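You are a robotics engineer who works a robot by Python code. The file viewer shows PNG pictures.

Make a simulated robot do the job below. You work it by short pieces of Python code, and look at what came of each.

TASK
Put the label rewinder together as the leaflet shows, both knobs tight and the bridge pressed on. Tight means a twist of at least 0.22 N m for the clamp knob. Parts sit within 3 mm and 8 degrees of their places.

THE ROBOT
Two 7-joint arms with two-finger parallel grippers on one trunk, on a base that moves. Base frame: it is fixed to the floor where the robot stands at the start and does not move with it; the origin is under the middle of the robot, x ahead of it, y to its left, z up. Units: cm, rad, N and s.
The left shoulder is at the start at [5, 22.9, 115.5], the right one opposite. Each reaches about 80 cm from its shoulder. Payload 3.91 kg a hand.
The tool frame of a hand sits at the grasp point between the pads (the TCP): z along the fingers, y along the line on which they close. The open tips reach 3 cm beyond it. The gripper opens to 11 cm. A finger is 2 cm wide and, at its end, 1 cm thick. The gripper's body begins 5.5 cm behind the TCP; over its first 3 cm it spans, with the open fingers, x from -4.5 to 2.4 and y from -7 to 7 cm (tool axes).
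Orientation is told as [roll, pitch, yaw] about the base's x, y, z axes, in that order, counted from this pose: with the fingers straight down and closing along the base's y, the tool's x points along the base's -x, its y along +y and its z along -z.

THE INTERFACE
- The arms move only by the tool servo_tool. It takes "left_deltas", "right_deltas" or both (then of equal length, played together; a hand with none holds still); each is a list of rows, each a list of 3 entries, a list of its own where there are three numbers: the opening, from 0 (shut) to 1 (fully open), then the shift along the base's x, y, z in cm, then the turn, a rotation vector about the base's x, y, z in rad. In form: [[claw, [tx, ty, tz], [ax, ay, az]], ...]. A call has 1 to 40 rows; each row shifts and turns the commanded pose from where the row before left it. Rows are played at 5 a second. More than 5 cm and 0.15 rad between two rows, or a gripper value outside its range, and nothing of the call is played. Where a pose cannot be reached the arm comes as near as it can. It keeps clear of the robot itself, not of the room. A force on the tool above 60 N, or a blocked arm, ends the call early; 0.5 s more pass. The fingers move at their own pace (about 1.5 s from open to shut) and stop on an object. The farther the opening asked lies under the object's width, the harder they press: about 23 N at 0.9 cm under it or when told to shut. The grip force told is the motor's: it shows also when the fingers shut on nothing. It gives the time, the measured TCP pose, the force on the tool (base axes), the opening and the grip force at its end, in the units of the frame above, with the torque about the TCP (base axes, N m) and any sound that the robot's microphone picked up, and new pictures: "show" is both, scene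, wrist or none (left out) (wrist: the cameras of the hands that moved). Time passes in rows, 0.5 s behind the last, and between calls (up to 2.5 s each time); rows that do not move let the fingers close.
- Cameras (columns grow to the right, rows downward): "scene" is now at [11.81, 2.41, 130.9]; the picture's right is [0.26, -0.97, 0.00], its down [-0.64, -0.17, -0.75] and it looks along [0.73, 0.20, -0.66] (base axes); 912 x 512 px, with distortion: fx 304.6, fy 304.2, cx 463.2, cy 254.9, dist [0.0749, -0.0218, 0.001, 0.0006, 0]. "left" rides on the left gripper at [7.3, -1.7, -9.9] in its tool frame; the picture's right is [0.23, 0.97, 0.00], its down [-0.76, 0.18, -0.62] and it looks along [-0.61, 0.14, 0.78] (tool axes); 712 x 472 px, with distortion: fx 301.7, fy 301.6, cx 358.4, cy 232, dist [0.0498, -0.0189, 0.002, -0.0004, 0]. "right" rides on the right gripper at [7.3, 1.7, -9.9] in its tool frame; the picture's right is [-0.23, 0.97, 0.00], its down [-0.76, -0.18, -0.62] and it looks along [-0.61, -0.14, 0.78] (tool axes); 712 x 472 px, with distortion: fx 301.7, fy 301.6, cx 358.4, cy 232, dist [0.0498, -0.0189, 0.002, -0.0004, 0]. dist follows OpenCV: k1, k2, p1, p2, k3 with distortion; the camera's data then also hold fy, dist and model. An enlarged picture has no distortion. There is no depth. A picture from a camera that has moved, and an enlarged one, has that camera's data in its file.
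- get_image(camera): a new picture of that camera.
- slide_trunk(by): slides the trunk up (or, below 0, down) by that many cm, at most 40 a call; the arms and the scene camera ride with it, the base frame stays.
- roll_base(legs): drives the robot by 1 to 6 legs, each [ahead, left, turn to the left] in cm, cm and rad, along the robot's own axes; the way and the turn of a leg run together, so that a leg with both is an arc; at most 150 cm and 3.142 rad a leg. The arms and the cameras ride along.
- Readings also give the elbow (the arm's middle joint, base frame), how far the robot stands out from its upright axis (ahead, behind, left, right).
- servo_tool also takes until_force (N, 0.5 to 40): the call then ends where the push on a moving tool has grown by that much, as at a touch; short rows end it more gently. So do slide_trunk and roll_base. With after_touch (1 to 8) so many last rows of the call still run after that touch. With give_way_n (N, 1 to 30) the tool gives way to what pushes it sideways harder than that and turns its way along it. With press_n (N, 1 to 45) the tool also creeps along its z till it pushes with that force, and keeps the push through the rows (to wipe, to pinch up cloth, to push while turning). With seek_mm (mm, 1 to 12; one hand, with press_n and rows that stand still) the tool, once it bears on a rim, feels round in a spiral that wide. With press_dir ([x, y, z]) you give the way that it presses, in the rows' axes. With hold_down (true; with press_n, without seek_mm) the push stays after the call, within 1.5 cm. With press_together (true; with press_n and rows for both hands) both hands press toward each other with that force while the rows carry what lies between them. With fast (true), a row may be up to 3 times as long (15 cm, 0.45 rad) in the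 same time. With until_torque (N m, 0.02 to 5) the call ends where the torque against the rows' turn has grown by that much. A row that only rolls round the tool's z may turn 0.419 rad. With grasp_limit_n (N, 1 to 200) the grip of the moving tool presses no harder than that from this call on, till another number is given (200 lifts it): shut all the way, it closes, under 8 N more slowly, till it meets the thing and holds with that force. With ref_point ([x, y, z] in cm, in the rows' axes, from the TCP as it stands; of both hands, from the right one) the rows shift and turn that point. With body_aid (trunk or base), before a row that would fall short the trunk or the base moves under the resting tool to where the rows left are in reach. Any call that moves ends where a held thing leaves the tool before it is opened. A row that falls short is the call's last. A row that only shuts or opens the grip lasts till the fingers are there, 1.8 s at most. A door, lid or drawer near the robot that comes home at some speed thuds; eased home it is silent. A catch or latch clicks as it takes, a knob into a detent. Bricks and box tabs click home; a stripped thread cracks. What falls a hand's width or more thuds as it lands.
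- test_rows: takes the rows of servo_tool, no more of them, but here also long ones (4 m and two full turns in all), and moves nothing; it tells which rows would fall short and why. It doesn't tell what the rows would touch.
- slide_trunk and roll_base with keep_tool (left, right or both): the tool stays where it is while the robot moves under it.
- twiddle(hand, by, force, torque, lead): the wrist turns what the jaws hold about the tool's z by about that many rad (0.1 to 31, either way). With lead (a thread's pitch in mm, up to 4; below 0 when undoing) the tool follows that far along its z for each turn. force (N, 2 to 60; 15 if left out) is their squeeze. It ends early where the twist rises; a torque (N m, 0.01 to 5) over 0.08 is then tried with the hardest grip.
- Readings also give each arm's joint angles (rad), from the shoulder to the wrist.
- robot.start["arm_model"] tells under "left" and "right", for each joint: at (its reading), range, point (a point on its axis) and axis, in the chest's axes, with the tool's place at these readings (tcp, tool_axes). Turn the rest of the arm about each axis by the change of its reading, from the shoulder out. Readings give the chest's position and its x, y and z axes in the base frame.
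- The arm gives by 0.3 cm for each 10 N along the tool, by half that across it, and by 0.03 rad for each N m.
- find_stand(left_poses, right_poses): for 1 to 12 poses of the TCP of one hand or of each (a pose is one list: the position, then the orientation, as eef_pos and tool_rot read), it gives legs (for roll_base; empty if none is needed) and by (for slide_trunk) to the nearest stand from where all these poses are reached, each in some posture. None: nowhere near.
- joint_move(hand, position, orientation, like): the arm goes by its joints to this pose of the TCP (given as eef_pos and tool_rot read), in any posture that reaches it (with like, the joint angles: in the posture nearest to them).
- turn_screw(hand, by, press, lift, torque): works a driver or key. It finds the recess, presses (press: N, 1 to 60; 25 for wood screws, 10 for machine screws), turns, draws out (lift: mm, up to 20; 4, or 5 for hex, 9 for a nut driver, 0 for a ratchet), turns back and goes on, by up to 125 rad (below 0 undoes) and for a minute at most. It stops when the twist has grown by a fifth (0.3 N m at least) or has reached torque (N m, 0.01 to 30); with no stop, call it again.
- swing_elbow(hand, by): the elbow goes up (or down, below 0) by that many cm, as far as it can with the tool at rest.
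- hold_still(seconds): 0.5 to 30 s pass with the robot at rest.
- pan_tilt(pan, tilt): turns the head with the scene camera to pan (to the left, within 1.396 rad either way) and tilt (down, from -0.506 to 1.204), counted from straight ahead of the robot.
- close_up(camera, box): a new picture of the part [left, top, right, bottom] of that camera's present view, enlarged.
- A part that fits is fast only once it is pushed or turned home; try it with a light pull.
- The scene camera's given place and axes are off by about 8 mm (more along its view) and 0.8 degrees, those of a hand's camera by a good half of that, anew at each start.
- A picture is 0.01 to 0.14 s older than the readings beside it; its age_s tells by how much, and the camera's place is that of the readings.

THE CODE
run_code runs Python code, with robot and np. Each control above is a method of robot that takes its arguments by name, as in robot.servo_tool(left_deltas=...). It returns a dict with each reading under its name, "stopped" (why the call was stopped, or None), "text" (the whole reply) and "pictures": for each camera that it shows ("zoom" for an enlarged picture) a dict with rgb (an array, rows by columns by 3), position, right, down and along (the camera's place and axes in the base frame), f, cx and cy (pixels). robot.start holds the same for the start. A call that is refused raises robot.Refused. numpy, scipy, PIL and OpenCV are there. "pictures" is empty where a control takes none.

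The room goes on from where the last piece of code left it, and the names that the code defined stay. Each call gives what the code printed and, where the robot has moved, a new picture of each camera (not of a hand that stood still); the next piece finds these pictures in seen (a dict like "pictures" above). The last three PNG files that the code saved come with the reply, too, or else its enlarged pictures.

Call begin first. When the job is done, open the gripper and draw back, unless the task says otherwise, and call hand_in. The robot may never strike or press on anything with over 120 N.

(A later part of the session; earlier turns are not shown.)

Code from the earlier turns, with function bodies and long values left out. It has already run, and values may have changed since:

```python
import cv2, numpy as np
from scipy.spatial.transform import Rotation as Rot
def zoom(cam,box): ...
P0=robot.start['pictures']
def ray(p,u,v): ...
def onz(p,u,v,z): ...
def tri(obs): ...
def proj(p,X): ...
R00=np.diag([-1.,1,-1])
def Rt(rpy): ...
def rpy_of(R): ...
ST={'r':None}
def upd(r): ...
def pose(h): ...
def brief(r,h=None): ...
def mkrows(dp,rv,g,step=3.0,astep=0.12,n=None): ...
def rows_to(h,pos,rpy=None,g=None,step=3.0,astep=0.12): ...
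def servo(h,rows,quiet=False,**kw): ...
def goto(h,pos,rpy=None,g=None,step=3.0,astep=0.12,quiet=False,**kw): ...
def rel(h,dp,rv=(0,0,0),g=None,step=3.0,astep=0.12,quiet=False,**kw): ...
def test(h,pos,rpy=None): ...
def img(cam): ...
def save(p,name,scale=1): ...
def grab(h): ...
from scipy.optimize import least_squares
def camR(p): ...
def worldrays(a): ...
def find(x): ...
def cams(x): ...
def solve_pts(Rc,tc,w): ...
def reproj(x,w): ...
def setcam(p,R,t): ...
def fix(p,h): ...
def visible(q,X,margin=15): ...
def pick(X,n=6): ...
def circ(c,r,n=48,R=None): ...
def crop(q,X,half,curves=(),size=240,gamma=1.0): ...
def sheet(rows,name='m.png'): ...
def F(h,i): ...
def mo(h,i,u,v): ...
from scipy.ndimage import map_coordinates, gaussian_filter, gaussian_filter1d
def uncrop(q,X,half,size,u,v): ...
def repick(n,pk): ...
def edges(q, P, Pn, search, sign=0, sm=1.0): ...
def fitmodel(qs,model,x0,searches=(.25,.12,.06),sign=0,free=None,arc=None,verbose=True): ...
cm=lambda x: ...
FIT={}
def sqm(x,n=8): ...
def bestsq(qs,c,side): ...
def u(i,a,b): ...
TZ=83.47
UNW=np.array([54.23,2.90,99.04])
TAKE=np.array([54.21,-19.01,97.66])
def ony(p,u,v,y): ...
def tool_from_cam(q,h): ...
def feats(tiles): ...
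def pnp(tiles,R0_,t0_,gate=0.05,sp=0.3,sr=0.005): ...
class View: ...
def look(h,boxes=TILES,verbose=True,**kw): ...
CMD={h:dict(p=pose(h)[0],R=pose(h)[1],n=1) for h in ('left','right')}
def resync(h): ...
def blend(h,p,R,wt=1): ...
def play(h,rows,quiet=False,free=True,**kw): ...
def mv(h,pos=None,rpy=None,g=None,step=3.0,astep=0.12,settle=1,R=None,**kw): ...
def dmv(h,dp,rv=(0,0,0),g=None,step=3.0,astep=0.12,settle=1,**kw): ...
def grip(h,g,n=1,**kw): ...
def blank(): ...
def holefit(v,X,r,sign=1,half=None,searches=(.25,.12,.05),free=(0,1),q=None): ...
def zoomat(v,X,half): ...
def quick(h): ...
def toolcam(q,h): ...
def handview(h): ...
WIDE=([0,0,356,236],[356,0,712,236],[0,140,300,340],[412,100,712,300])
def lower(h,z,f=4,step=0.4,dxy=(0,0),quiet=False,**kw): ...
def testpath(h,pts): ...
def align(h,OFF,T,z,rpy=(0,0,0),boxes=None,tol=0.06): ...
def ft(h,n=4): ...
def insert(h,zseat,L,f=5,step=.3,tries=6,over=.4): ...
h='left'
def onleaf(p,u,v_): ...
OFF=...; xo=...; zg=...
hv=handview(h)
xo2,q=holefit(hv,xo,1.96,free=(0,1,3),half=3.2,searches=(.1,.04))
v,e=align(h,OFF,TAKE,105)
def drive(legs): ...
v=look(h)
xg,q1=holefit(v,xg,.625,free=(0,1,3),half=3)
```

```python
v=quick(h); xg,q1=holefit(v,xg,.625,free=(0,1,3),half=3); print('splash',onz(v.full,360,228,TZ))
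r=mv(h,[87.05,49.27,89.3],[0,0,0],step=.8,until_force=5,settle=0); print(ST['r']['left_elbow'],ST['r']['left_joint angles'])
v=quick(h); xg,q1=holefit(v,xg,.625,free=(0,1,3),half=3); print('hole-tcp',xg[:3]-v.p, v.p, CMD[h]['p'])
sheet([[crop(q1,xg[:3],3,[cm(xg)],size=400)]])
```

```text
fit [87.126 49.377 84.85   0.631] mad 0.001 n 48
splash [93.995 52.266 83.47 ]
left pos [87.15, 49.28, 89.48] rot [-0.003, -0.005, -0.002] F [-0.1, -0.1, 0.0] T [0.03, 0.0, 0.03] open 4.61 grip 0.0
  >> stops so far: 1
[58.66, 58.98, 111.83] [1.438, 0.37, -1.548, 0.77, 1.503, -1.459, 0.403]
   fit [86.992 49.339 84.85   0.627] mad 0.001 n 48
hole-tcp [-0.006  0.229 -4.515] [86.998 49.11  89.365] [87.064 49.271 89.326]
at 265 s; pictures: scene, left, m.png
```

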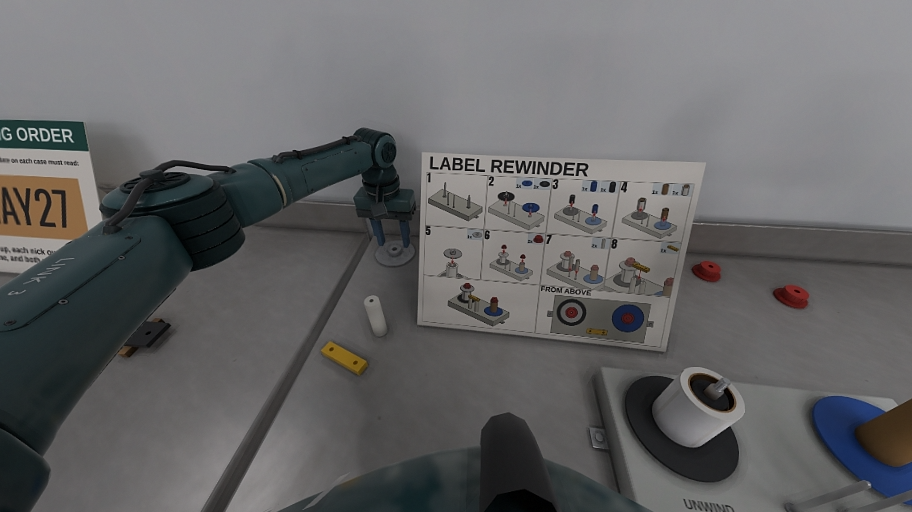

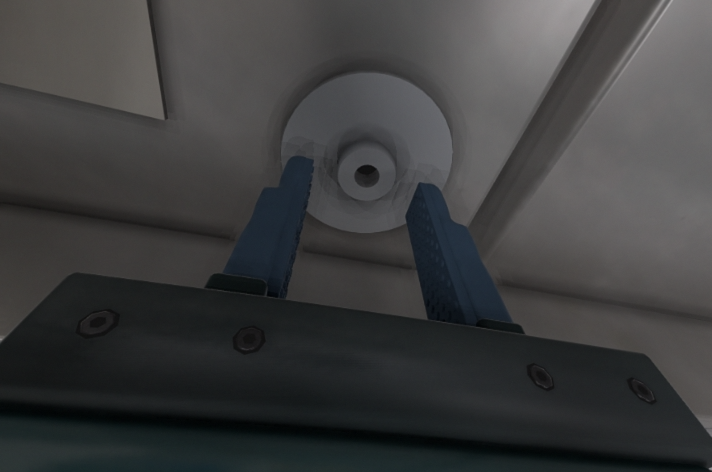

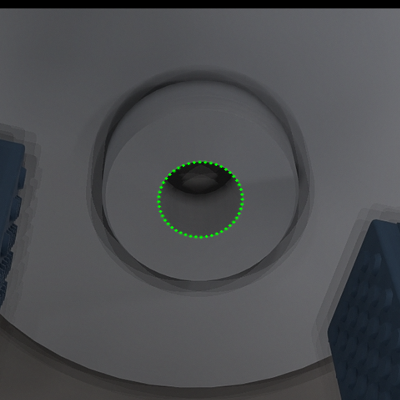

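```python
lower(h,87.5,dxy=(.03,.2),f=4,quiet=True)
r=lower(h,86.5,step=.1,f=2.5); ztouch=r[h+'_eef_pos'][2]
if r['stopped'] and ztouch<87.15:
    dmv(h,[0,0,.13],quiet=True,free=False); grip(h,0,n=2)
    dmv(h,[-.5,.3,5],step=1)
    hv=handview(h); xo,q=holefit(hv,[0,0,84.85-86.95],.625,free=(0,1,3),half=3)
    sheet([[crop(q,xo[:3],3,[cm(xo)],size=400)]])
    mv(h,[84,50.5,98],step=2,quiet=True); mv(h,[73,51,106],step=2,quiet=True); mv(h,[62,50,107])
```

```text
left pos [87.06, 49.48, 86.95] rot [-0.001, -0.005, -0.002] F [-0.9, 0.1, 0.8] T [-0.01, -0.04, -0.02] open 4.61 grip 0.1
  >> stops so far: 1
  >> stopped in row 9 (left hand): the force on the tool changed by as much as was asked; the commanded pose now lies on the row's line, as far along as the tool got
left pos [87.08, 49.47, 86.94] rot [-0.003, -0.005, -0.002] F [-0.3, 0.6, 0.9] T [-0.02, 0.0, -0.02] open 2.9 grip 22.6
  >> stops so far: 1
left pos [86.65, 49.66, 91.95] rot [-0.003, -0.005, -0.002] F [0.2, -0.5, -1.8] T [-0.01, 0.0, 0.0] open 2.9 grip 23.2
  >> stops so far: 1
   fit [-0.094 -0.03  -2.1    0.624] mad 0.001 n 48
left pos [62.03, 49.93, 106.8] rot [-0.003, -0.005, -0.002] F [0.2, 0.0, -0.6] T [0.01, 0.02, -0.02] open 2.9 grip 23.0
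  >> stops so far: 1
at 276 s; pictures: scene, left, m.png
```

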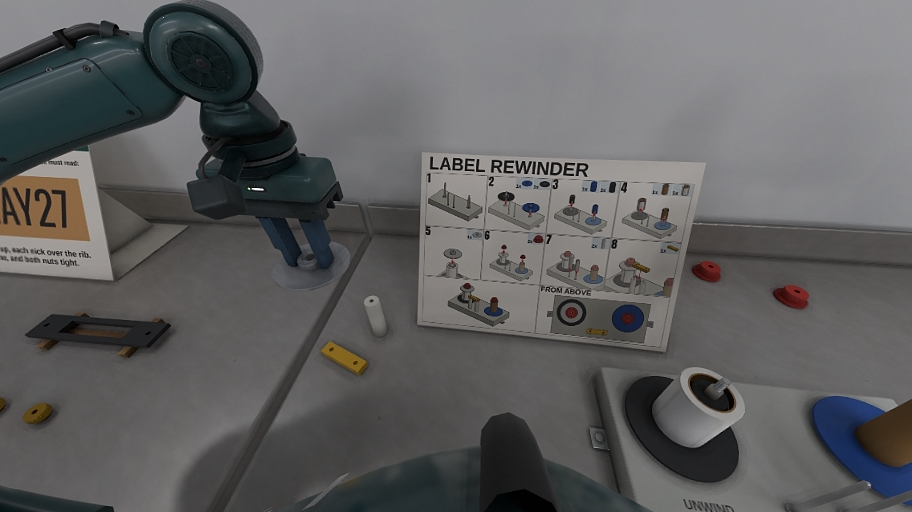

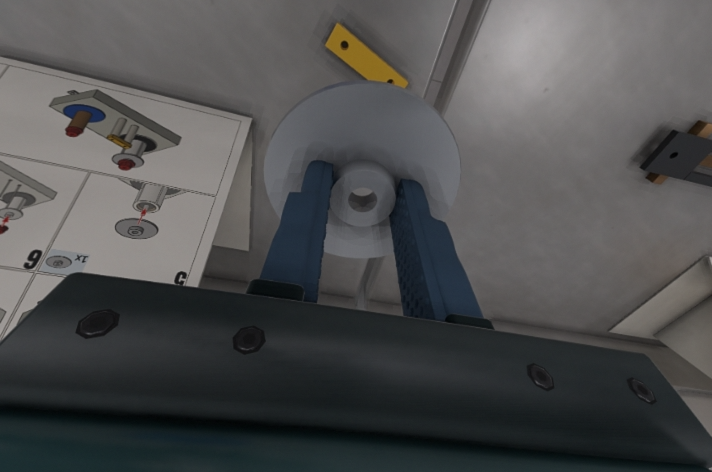

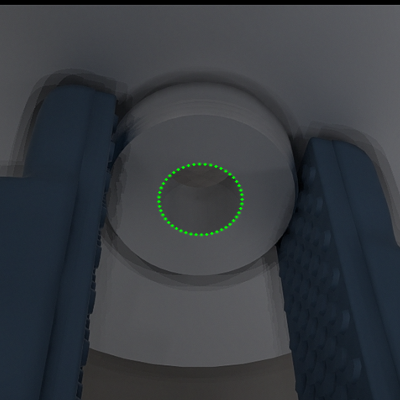

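```python
_b=brief
def brief(r,h=None):
    r=dict(r); r['text']='\n'.join(l for l in r['text'].split('\n') if not l.startswith('stops so far')); _b(r,h)
r=drive([[-6,0,0],[0,-27,0]])
OFF=xo[:3]+[.04,0,0]
v=look(h)
if v.n>30: blend(h,v.p,v.Rt,3)
mv(h,[54.3,2.93,107],[0,0,0],quiet=True)
hv=handview(h); xo2,q=holefit(hv,xo,.625,free=(0,1,3),half=3,searches=(.1,.04))
v,e=align(h,OFF,UNW,103.2)
save(zoom('scene',[400,230,540,380]),'m.png')
```

```text
[18.47, -0.1, -0.0] None [42.2, 29.5, 54.6, 59.7]
left pos [56.03, 22.92, 106.79] rot [0.005, -0.004, -0.003] F [0.6, -0.1, -1.3] T [-0.02, 0.0, -0.01] open 2.9 grip 22.8
right pos [52.15, -42.41, 109.96] rot [0.001, -0.002, -0.001] F [-0.3, 0.5, 0.1] T [-0.05, 0.03, 0.01] open 5.73 grip 0.1
look left n 96 tcp [ 56.074  22.701 106.879] rpy [ 0.005 -0.001 -0.001] tcp-read [ 0.044 -0.219  0.089] cam-raw [-0.013 -0.013  0.041] sd [0.066 0.028 0.037]
   fit [-0.09  -0.028 -2.1    0.625] mad 0.001 n 37
look left n 9 tcp [ 54.312   3.018 103.193] rpy [-0.001 -0.003 -0.001] tcp-read [-0.058  0.018  0.033] cam-raw [-0.076  0.042 -0.02 ] sd [0.179 0.091 0.186]
  err to target [-0.049 -0.054] cmd [ 54.299   2.942 103.193]
at 283 s; pictures: scene, right, left, m.png
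```

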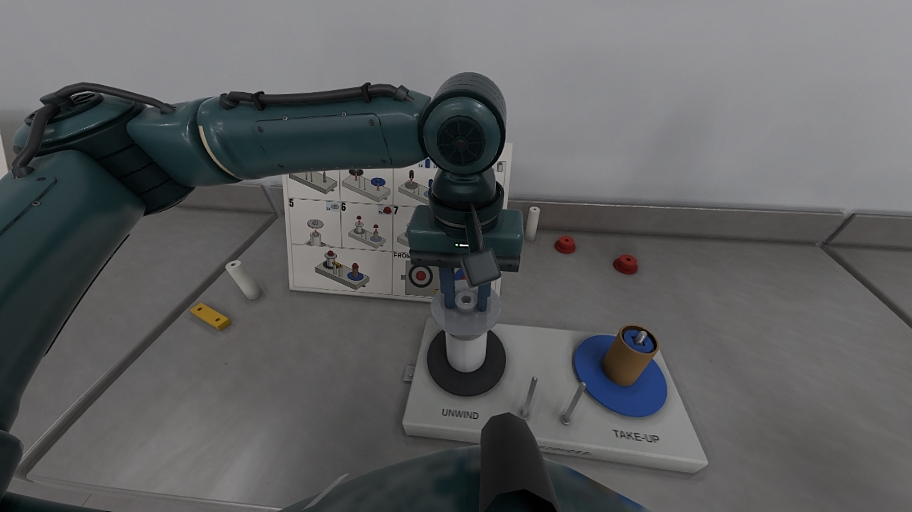

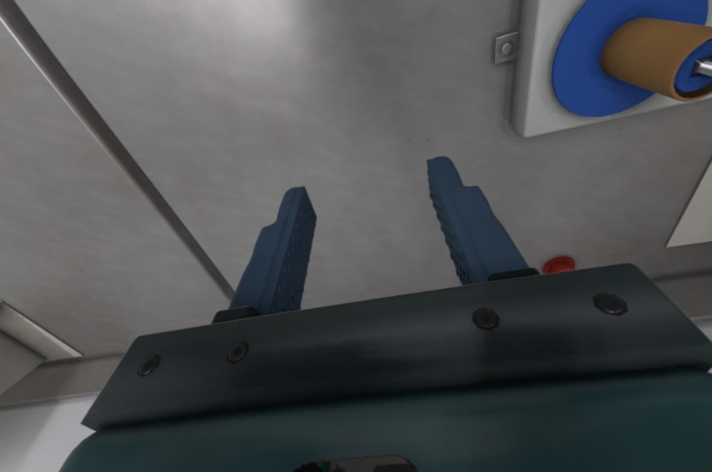

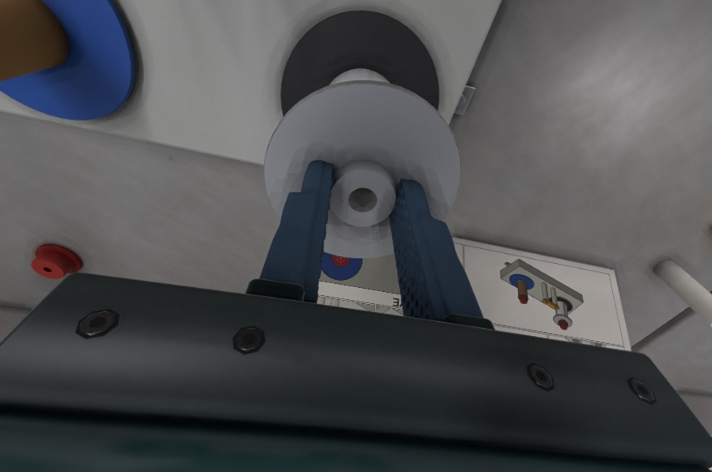

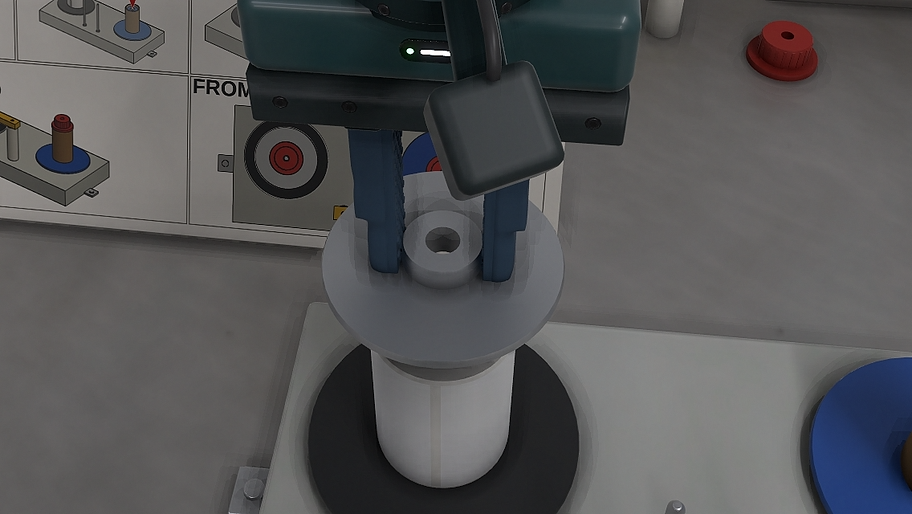

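```python
lower(h,102.8,dxy=e,quiet=True)
ok=insert(h,96.28+3.5,.035,f=4,step=.2)
hv=handview(h); q=zoomat(hv,[0,0,-1.5],2.5); sheet([[crop(q,[0,0,-1.5],2.5,[],size=400)]])
```

```text
left pos [54.18, 2.88, 99.83] rot [-0.001, -0.004, -0.003] F [0.4, -0.4, 1.4] T [-0.01, -0.02, -0.01] open 2.9 grip 22.9
  >> stopped in row 18 (left hand): the force on the tool changed by as much as was asked; the commanded pose now lies on the row's line, as far along as the tool got
seated at 99.83
at 288 s; pictures: scene, left, m.png
```

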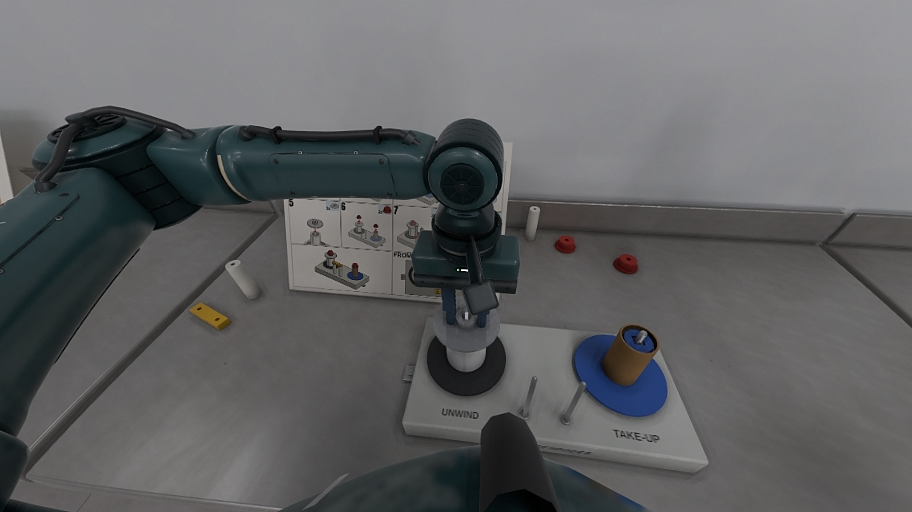

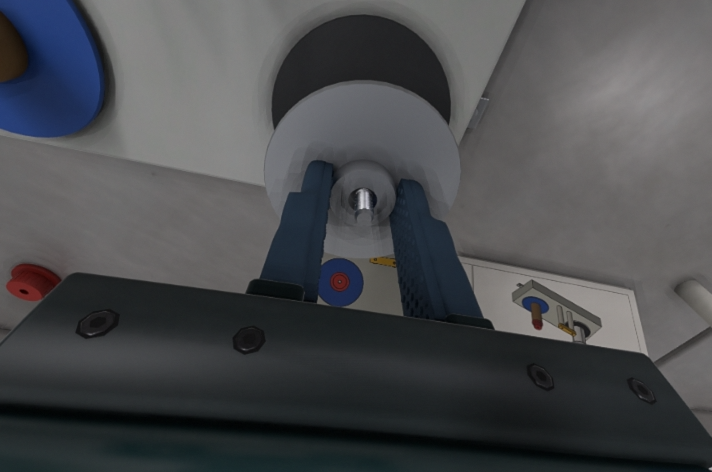

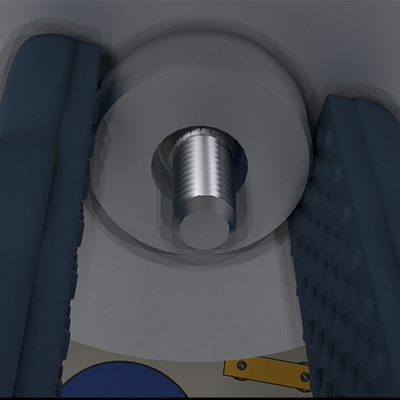

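```python
grip(h,0.42,n=2,quiet=True)
mv(h,[UNW[0],UNW[1],104],quiet=True)
mv(h,[UNW[0]-3.0,UNW[1],101.5],[0,-.55,0],g=.7,quiet=True)
v=look(h); q=zoomat(v,[*UNW[:2],98.4],1.3)
im=crop(q,[*UNW[:2],98.4],1.1,[np.c_[np.full(11,UNW[0]-.4),np.full(11,UNW[1]),np.linspace(97.8,98.8,11)]],size=700)
zs=np.arange(97.8,98.85,.005); prof=0
for dy in np.linspace(-.2,.2,9):
    uv=proj(q,np.c_[np.full(len(zs),UNW[0]-np.sqrt(.16-dy*dy)),np.full(len(zs),UNW[1]+dy),zs]); g=map_coordinates(q['rgb'].mean(2),uv[:,::-1].T,order=1); g=g-gaussian_filter1d(g,25)
    Fq=np.fft.rfft(g*np.hanning(len(g)),4096); fr=np.fft.rfftfreq(4096,.005); k=np.abs(Fq*(fr>3)).argmax(); print(round(dy,2),'pitch',1/fr[k],np.angle(Fq[k]))
save(im,'m.png')
```

```text
look left n 163 tcp [ 51.098   2.857 101.618] rpy [-0.003 -0.554  0.002] tcp-read [-0.082 -0.013  0.078] cam-raw [ 0.003  0.049 -0.079] sd [0.037 0.037 0.073]
-0.2 pitch 0.12337349397590361 1.0927602206582714
-0.15 pitch 0.12412121212121212 1.122971165675997
-0.1 pitch 0.12412121212121212 1.3872184310176434
-0.05 pitch 0.12412121212121212 1.632451404470664
0.0 pitch 0.12412121212121212 1.9930589250261666
0.05 pitch 0.12337349397590361 1.6776253086635973
0.1 pitch 0.12263473053892215 1.477827946964996
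0.15 pitch 0.12412121212121212 1.5080510617186167
0.2 pitch 0.1248780487804878 1.2952814899640837
at 291 s; pictures: scene, left, m.png
```

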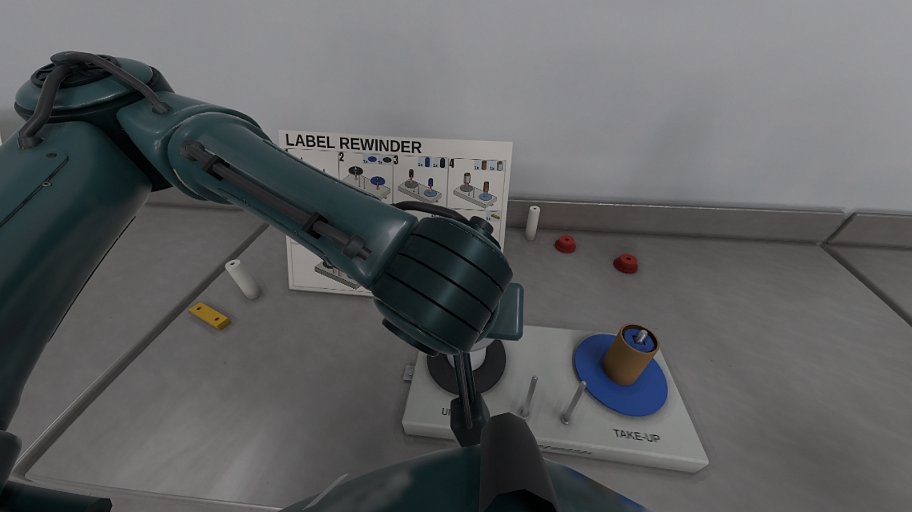

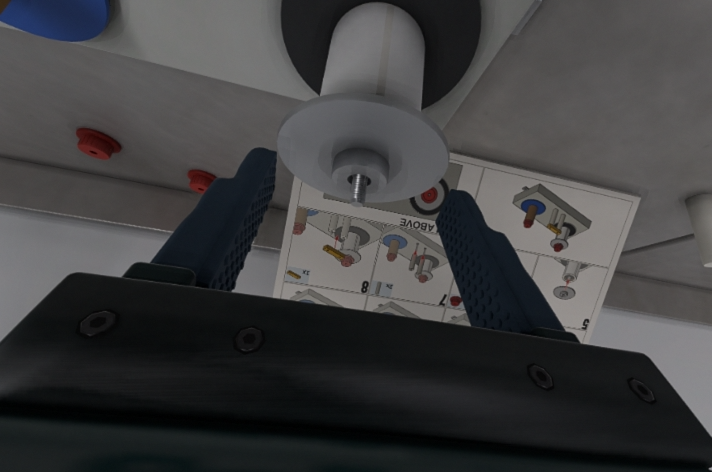

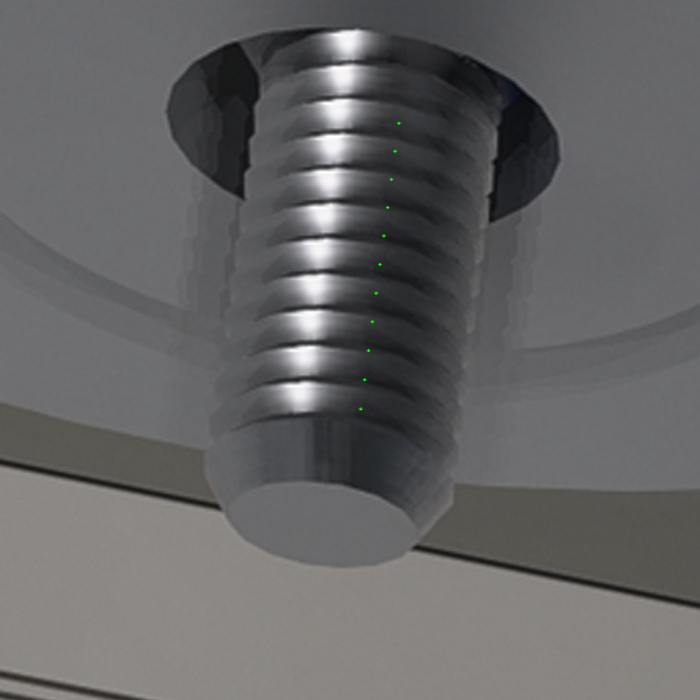

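```python
mv(h,[52,4,108],[0,0,0],quiet=True); mv(h,[50,42,108],quiet=True)
r=drive([[5,0,0]])
h='right'
K1=FIT['knob1'][:3].copy();K2=FIT['knob2'][:3].copy()
testpath(h,[([70,-30,104],[0,0,0]),([K2[0],K2[1],92],[0,0,0]),([K2[0],K2[1],87],[0,0,0])])
testpath(h,[([70,-22,104],[0,0,0]),([K1[0],K1[1],92],[0,0,0]),([K1[0],K1[1],87],[0,0,0]),([K1[0],K1[1],92],[0,0,0]),([68,-18,106],[0,0,0]),([54.2,2.9,106],[0,0,0]),([54.2,2.9,100],[0,0,0]),([54.2,-19,104],[0,0,0]),([54.2,-19,99],[0,0,0])])
```

```text
[23.52, -0.53, -0.004] None [38.6, 29.5, 59.9, 59.7]
left pos [55.28, 41.86, 107.92] rot [0.0, -0.001, -0.002] F [-0.3, -0.2, 0.3] T [0.02, -0.03, 0.03] open 7.73 grip 0.2
right pos [57.07, -42.39, 109.81] rot [0.001, 0.0, -0.001] F [0.5, 0.1, 0.2] T [0.01, 0.03, 0.0] open 5.73 grip 0.1
5 rows: every row is in reach
14 rows: every row is in reach
at 296 s; pictures: scene, right, left
```

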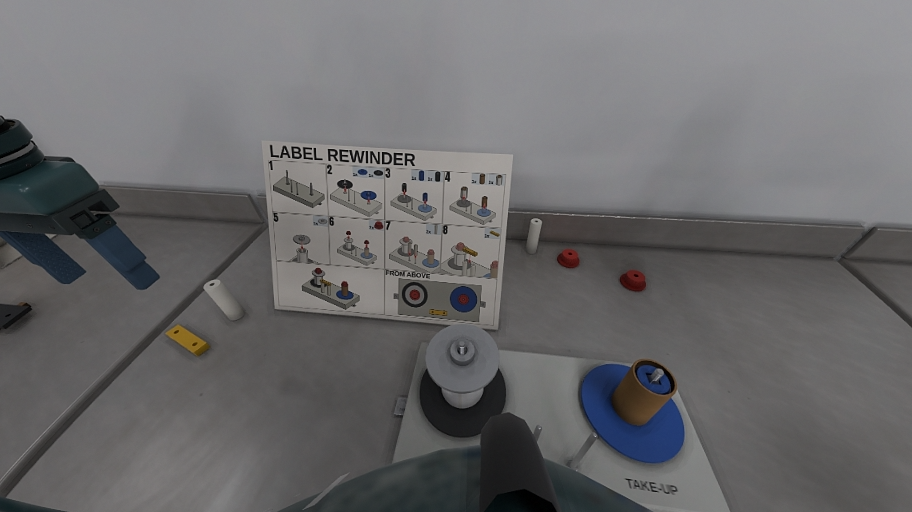

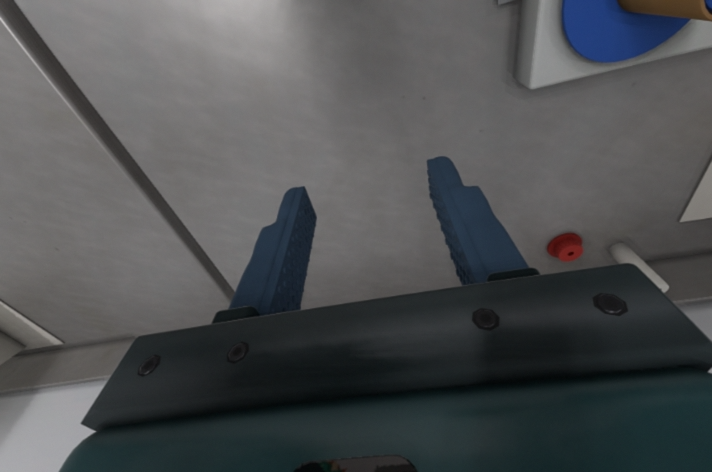

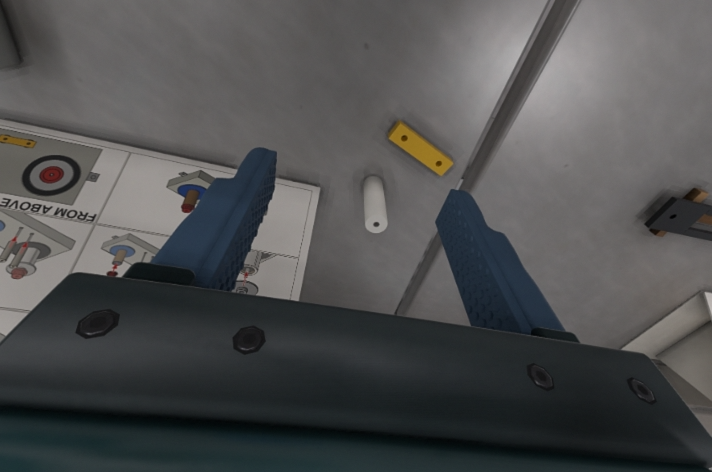

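```python
mv(h,[68,-24,104],[0,0,0],g=.48,quiet=True)
v=look(h)
hv=handview(h); print('body corners',onz(hv.full,137,337,5.5),onz(hv.full,632,264,5.5))
k1,q1=holefit(v,K1,.4,free=(0,1,3),half=3); k2,q2=holefit(v,K2,.4,free=(0,1,3),half=3)
mv(h,[K2[0],K2[1],96],quiet=True); mv(h,[K2[0],K2[1],90],step=1.5)
v=quick(h); k2,q2=holefit(v,K2,.4,free=(0,1,3),half=3); print('hole-tcp',k2[:3]-v.p, v.p, CMD[h]['p'])
kb=fitmodel([q2],cm,[*k2[:3],1.75],free=[3],arc=lambda q,P,x:P[:,0]>x[0])
sheet([[crop(q2,k2[:3],3,[cm(k2),cm(kb),cm([k2[0],k2[1],83.9,2.4])],size=600),crop(q1,k1[:3],3,[cm(k1)],size=600)]])
```

```text
look right n 0 tcp [ 68.026 -24.021 103.923] rpy [-0.002  0.001 -0.   ] tcp-read [-0.004 -0.001 -0.117] cam-raw [0. 0. 0.] sd None
body corners [-2.354 -5.386  5.5  ] [-2.332  5.512  5.5  ]
   fit [ 87.346 -17.451  85.669   0.313] mad 0.011 n 24
   fit [ 81.786 -29.037  85.679   0.422] mad 0.000 n 48
right pos [81.95, -29.06, 89.95] rot [0.001, -0.002, -0.001] F [0.7, -0.8, -0.3] T [0.01, 0.03, 0.01] open 5.23 grip 0.0
   fit [ 81.821 -29.181  85.679   0.423] mad 0.000 n 48
hole-tcp [-0.035 -0.062 -4.154] [ 81.856 -29.119  89.832] [ 81.881 -29.068  89.988]
   fit [ 81.821 -29.181  85.679   1.603] mad 0.002 n 22
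at 301 s; pictures: scene, right, m.png
```

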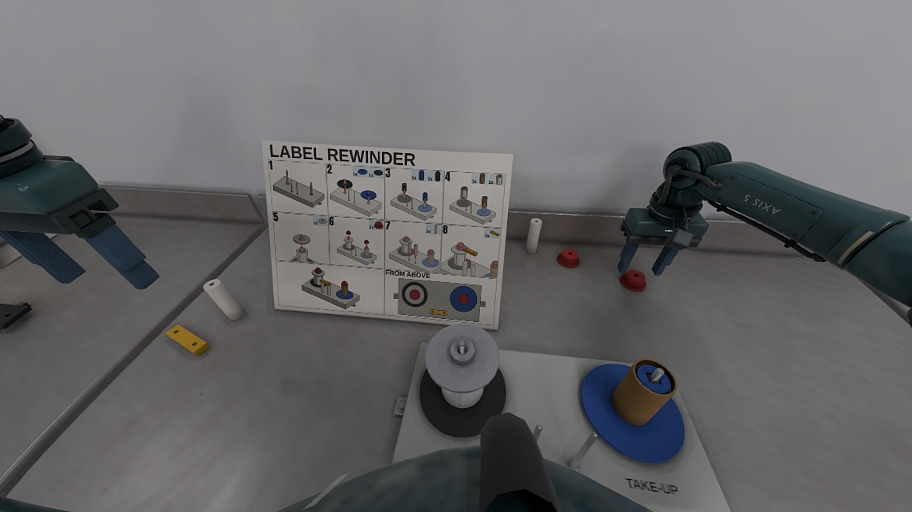

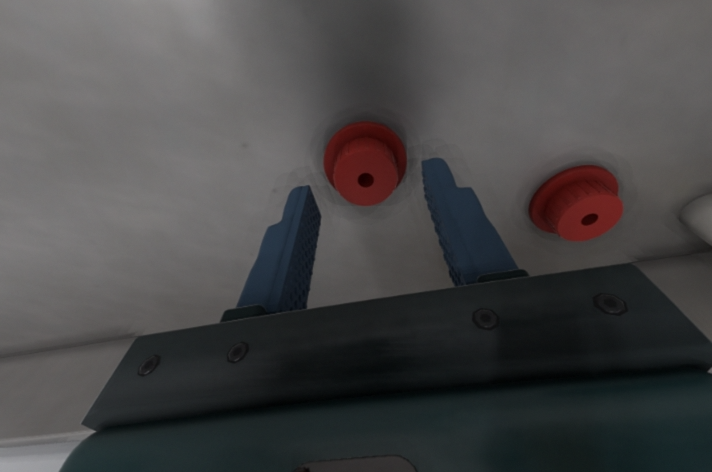

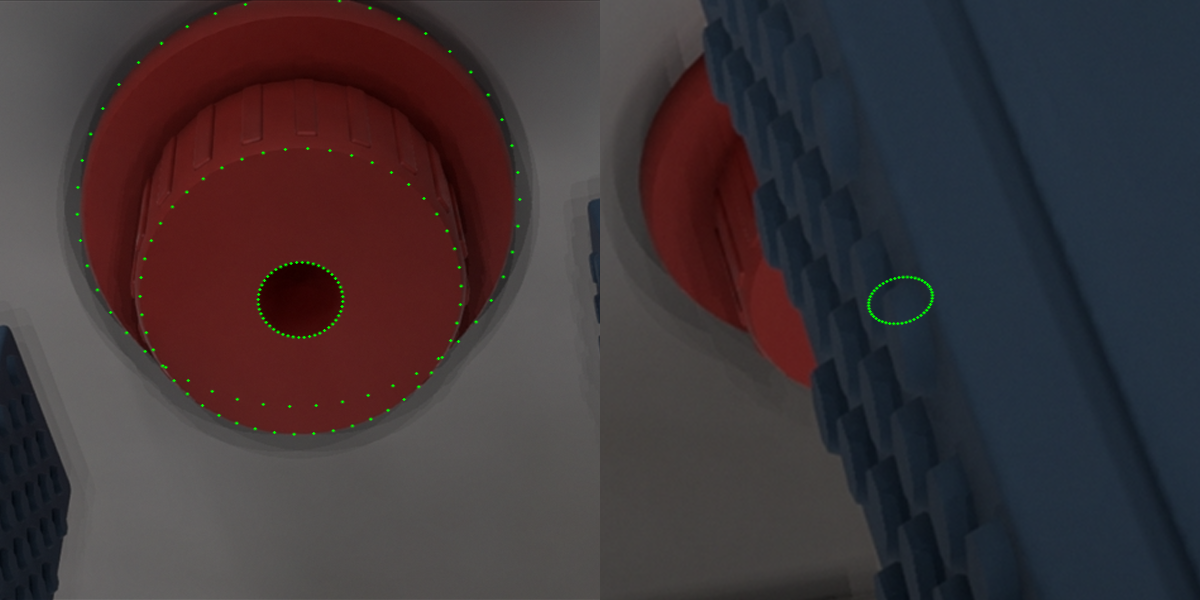

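```python
def pickknob(h,dxy):
    mv(h,None,g=.385,quiet=True)
    lower(h,87.8,dxy=dxy,f=4,quiet=True)
    r=lower(h,86.6,step=.1,f=2.5); ztouch=r[h+'_eef_pos'][2]
    if not (r['stopped'] and ztouch<87.4): return None
    dmv(h,[0,0,.22],quiet=True,free=False); grip(h,0,n=2); zg=(pose(h)[0][2]+CMD[h]['p'][2])/2
    dmv(h,[0,0,5],step=1)
    hv=handview(h); xo,q=holefit(hv,[0,0.06,85.67-zg],.42,free=(0,1,3),half=3)
    sheet([[crop(q,xo[:3],3,[cm(xo)],size=500)]]); print('zg',zg)
    return xo,zg
xo,zg=pickknob(h,(-.03,-.1))
```

```text
right pos [81.9, -29.29, 86.95] rot [0.001, -0.002, 0.001] F [0.3, -0.5, 0.2] T [0.03, -0.01, 0.02] open 4.22 grip 0.0
  >> stopped in row 12 (right hand): the force on the tool changed by as much as was asked; the commanded pose now lies on the row's line, as far along as the tool got
right pos [81.82, -29.24, 87.27] rot [0.001, -0.002, 0.001] F [-0.9, 0.7, 0.0] T [0.01, 0.02, -0.01] open 3.23 grip 22.9
right pos [81.71, -29.21, 92.18] rot [0.001, -0.002, -0.001] F [0.9, 0.6, -0.3] T [0.05, 0.0, -0.01] open 3.23 grip 22.6
   fit [ 0.124  0.065 -1.55   0.425] mad 0.000 n 48
zg 87.22
at 309 s; pictures: scene, right, m.png
```

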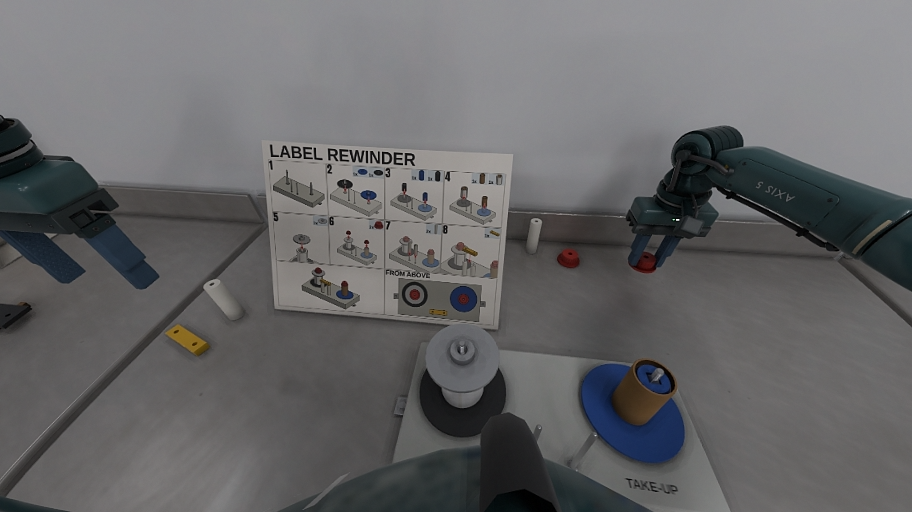

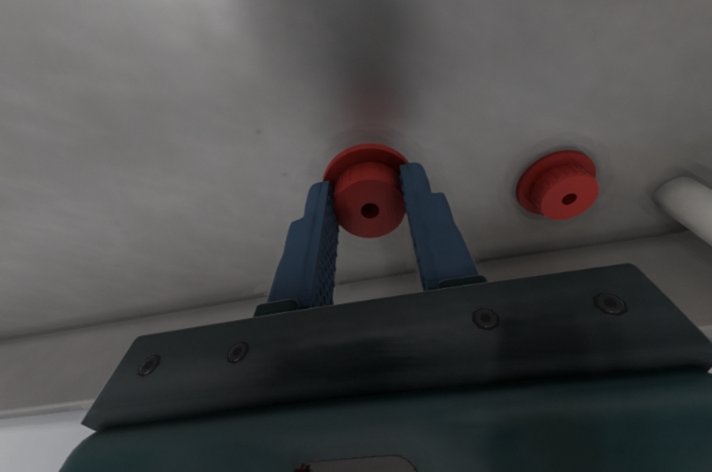

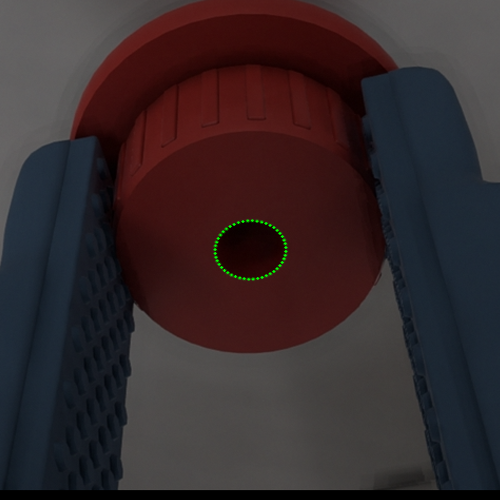

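```python
OFF=xo[:3].copy()
mv(h,[74,-24,106],[0,0,0],quiet=True); mv(h,[56,-4,107],quiet=True)
v,e=align(h,OFF,UNW,103.6)
def aimpose(h,campos,target,uv=None):
    uv=uv or ((365,130) if h=='left' else (360,130))
    q=toolcam(dict(seen[h] if h in seen else P0[h]),h); o,w=ray(q,*uv)   # hand frame
    d=np.array(target,float)-campos; d/=np.linalg.norm(d)
    def f(a): return Rot.from_euler('xyz',[0,a[0],a[1]]).apply(w)-d
    a=least_squares(f,[-np.arccos(-d[2])+.4,np.arctan2(d[1],d[0])]).x
    return np.array(campos,float)-Rot.from_euler('xyz',[0,*a]).apply(o),np.array([0,*a])
pl,ol=aimpose('left',[54.2,34,99.5],[54.2,2.9,99]); print(pl,ol)
testpath('left',[([55,40,108],ol*.5),(pl+[0,6,4],ol),(pl,ol)])
```

```text
look right n 167 tcp [ 54.118   2.76  103.634] rpy [-0.001 -0.001 -0.001] tcp-read [ 0.078 -0.12   0.014] cam-raw [-0.056 -0.094  0.079] sd [0.03  0.015 0.015]
  err to target [-0.014  0.076] cmd [ 54.098   2.84  103.602]
[ 54.949  23.117 102.908] [ 0.    -1.224 -1.672]
7 rows: every row is in reach
at 315 s; pictures: scene, right, 612_zoom.png, 613_zoom.png, 614_zoom.png
```

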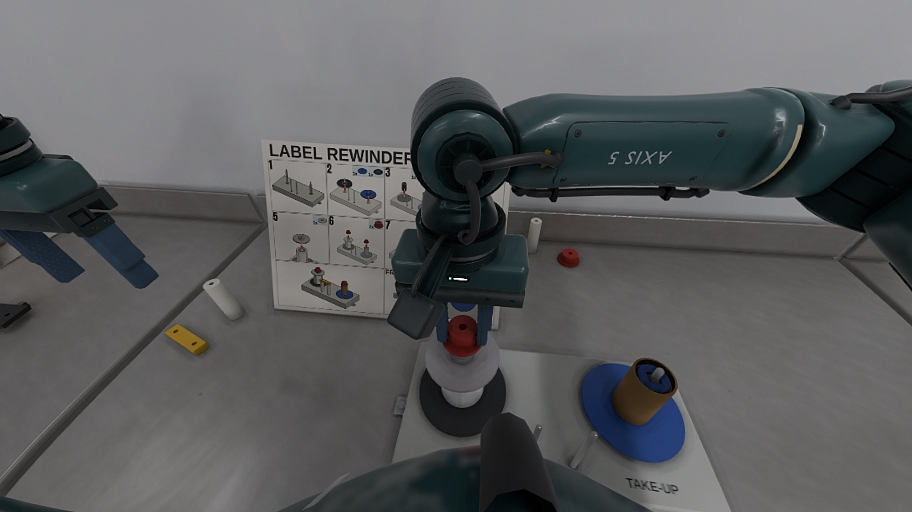

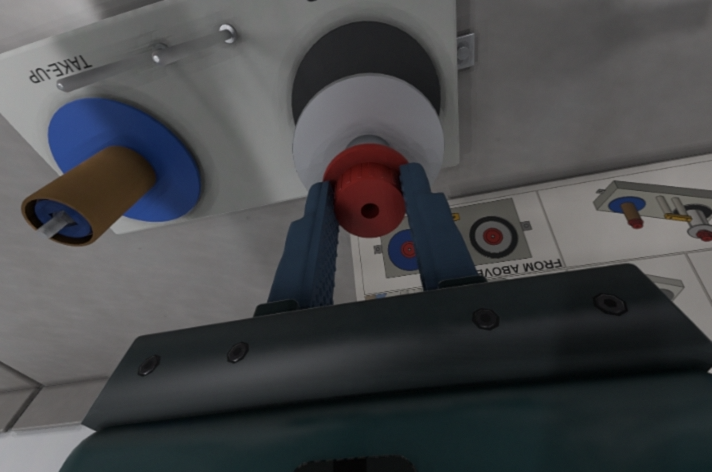

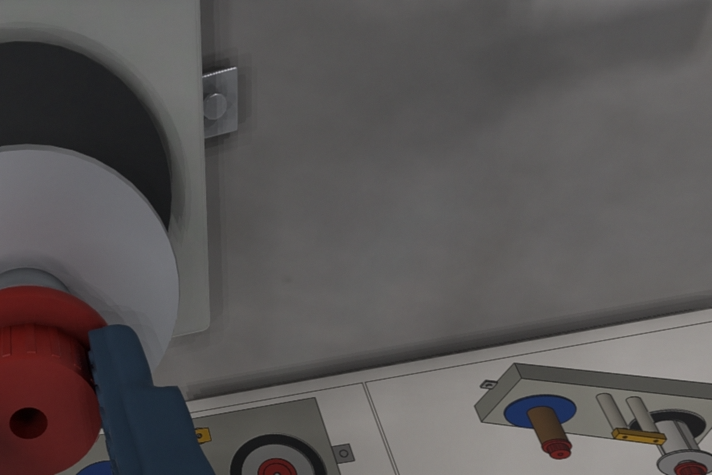

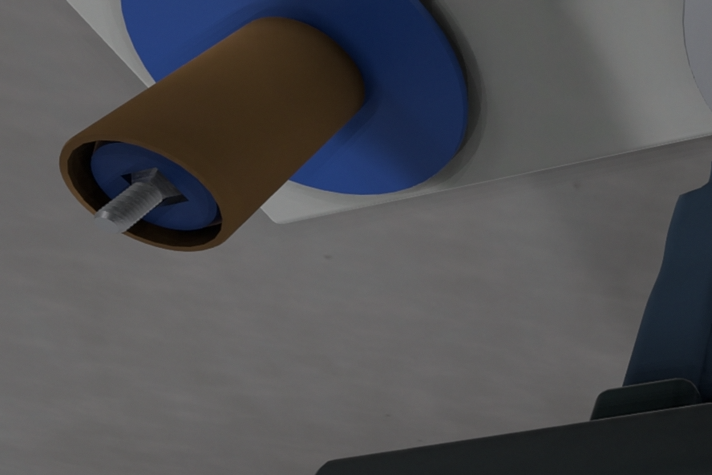

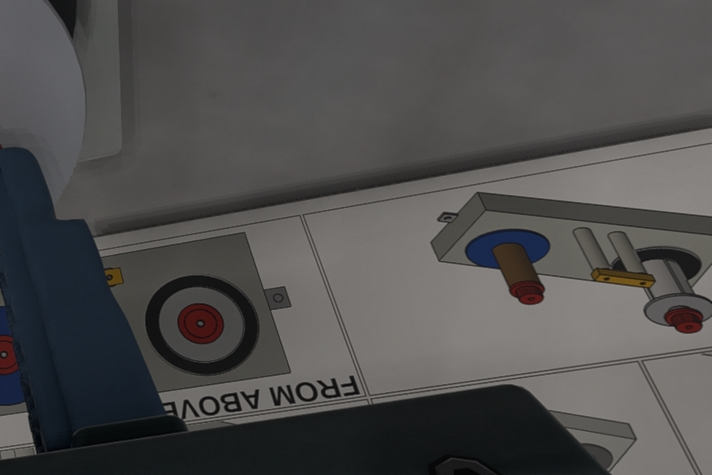

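```python
mv('left',[55,38,108],ol*.5,quiet=True); mv('left',pl+[0,6,4],ol,quiet=True); mv('left',pl,ol)
print(ST['r']['left_elbow'],ST['r']['left_joint angles'])
def side(X,half=3.5,curves=(),size=700,hh='left',name='m.png'):
    sv=quick(hh); q=zoomat(sv,X,half); im=crop(q,X,half,curves,size=size); save(np.ascontiguousarray(im[::-1,::-1]),name); return q
q=side([54.2,2.9,99.3])
```

```text
left pos [54.89, 22.85, 102.84] rot [0.003, -1.227, -1.676] F [-0.5, -0.5, -0.5] T [0.01, 0.04, 0.0] open 7.73 grip 0.0
[30.0, 53.52, 114.91] [1.585, 1.585, -1.792, 2.086, 2.738, -1.126, -1.613]
at 321 s; pictures: scene, left, m.png
```

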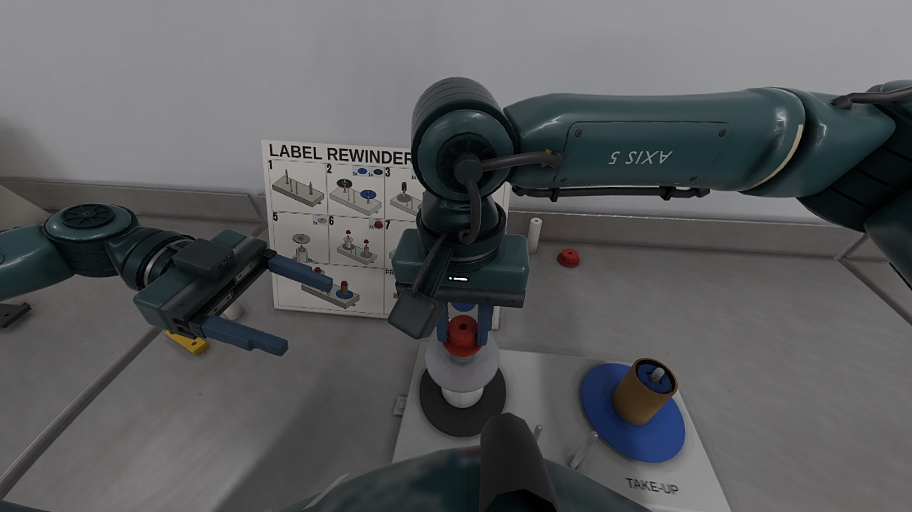

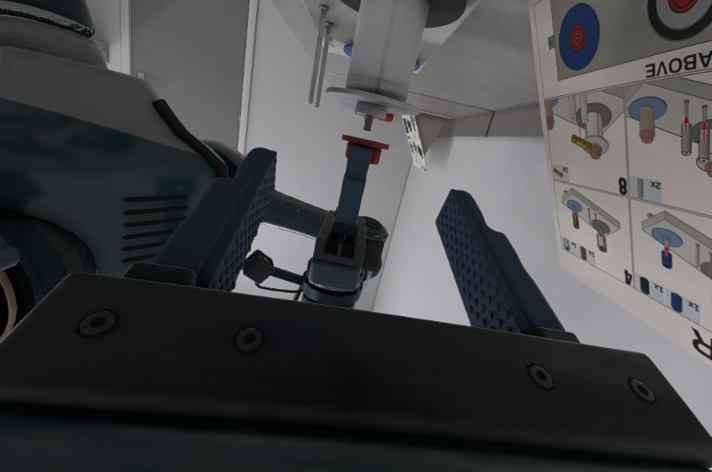

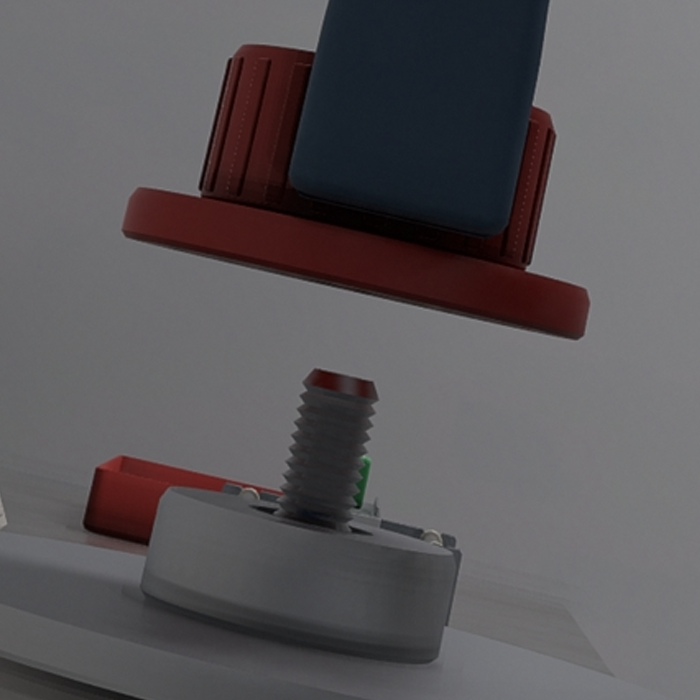

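```python
def rect(q,C,half=3,ppc=120,hz=None,ticks=True,gamma=.8):
    C=np.array(C,float); d=C-q['position']; d[2]=0; d/=np.linalg.norm(d); u=np.array([d[1],-d[0],0]); hz=hz or half
    a=np.arange(-half,half,1/ppc); b=np.arange(hz,-hz,-1/ppc); A,Bz=np.meshgrid(a,b)
    uv=proj(q,C+A.reshape(-1,1)*u+Bz.reshape(-1,1)*[0,0,1.]).reshape(*A.shape,2).astype(np.float32)
    im=cv2.remap(q['rgb'],uv[...,0],uv[...,1],cv2.INTER_CUBIC); return (255*(im/255.)**gamma).astype(np.uint8),a,b,u
def redmask(im): 
    f=im.astype(int); return (f[...,0]>f[...,1]*1.35+6)
def rowedges(im,a,b,z,lo,hi,n=9):
    i=np.abs(b-z).argmin(); p=im[i-n//2:i+n//2+1].astype(float).mean(0); g=np.linalg.norm(gaussian_filter1d(p,1.5,axis=0,order=1),axis=1)
    out=[]
    for l,hh in (lo,hi):
        m=(a>l)&(a<hh); out.append(a[m][g[m].argmax()])
    return np.array(out)
im,a,b,u=rect(q,[54.23,2.9,99.0]); 
m=redmask(im); wd_=m.sum(1); rows_=np.where(wd_>4.3*120)[0]; zf=b[rows_].mean(); print('flange z',99+b[rows_].min(),99+b[rows_].max())
ef=rowedges(im,a,b,zf,(-2.8,-2),(2,2.8)); print('flange',ef,ef.mean())
ztip=b[np.where(m[:,300:420].sum(1)>30)[0]]; 
for z in (-.1,-.15,-.2,-.3,-.4,-.5): 
    et=rowedges(im,a,b,z,(-.7,-.1),(.1,.7),n=5); print(z,et,et.mean())
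print(u); save(im,'m.png')
```

```text
flange z 99.9 100.375
flange [-2.467  2.3  ] -0.0833333333333437
-0.1 [-0.35   0.417] 0.03333333333332256
-0.15 [-0.308  0.367] 0.029166666666655905
-0.2 [-0.325  0.383] 0.029166666666655905
-0.3 [-0.3    0.367] 0.03333333333332256
-0.4 [-0.308  0.375] 0.03333333333332256
-0.5 [-0.342  0.4  ] 0.029166666666655905
[-1.    -0.004  0.   ]
at 321 s; pictures: m.png
```

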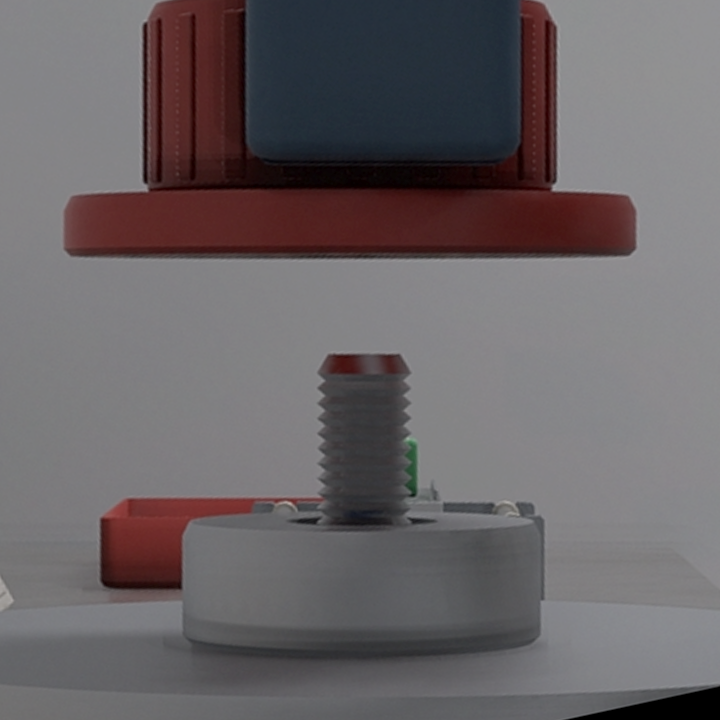

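```python
def knobside(T,hh='left',show=True,name='m.png'):
    sv=quick(hh); q=zoomat(sv,[T[0],T[1],T[2]+.2],3.5); im,a,b,u=rect(q,T)
    m=redmask(im); rows_=np.where((m[:,90:125].mean(1)>.6)&(m[:,595:630].mean(1)>.6))[0]; zf=np.median(b[rows_])
    ef=rowedges(im,a,b,zf,(-2.8,-2),(2,2.8))
    zz=min(-.15,b[rows_].min()-.12); et=np.median([rowedges(im,a,b,zz-k*.04,(-.7,-.1),(.1,.7),n=5).mean() for k in range(7)])
    print('  flange z',T[2]+b[rows_].min(),T[2]+b[rows_].max(),'centre',round(ef.mean(),3),'thread',round(et,3),'move',(et-ef.mean())*u)
    if show: save(im,name)
    return (et-ef.mean())*u,T[2]+zf,im
lower(h,103.1,dxy=(-.115,.076),quiet=True,step=.2)
v=look(h,WIDE); print('y err',UNW[1]-(v.p+v.Rt@R00@OFF)[1])
d,zf,im=knobside(UNW)
```

```text
look right n 140 tcp [ 54.049   2.835 103.175] rpy [-0.001 -0.    -0.001] tcp-read [-0.071 -0.015  0.075] cam-raw [-0.098 -0.082  0.005] sd [0.032 0.017 0.016]
y err 0.000341762399943768
  flange z 99.38166666666669 99.84833333333334 centre -0.029 thread 0.008 move [-0.037 -0.     0.   ]
at 322 s; pictures: scene, right, m.png
```

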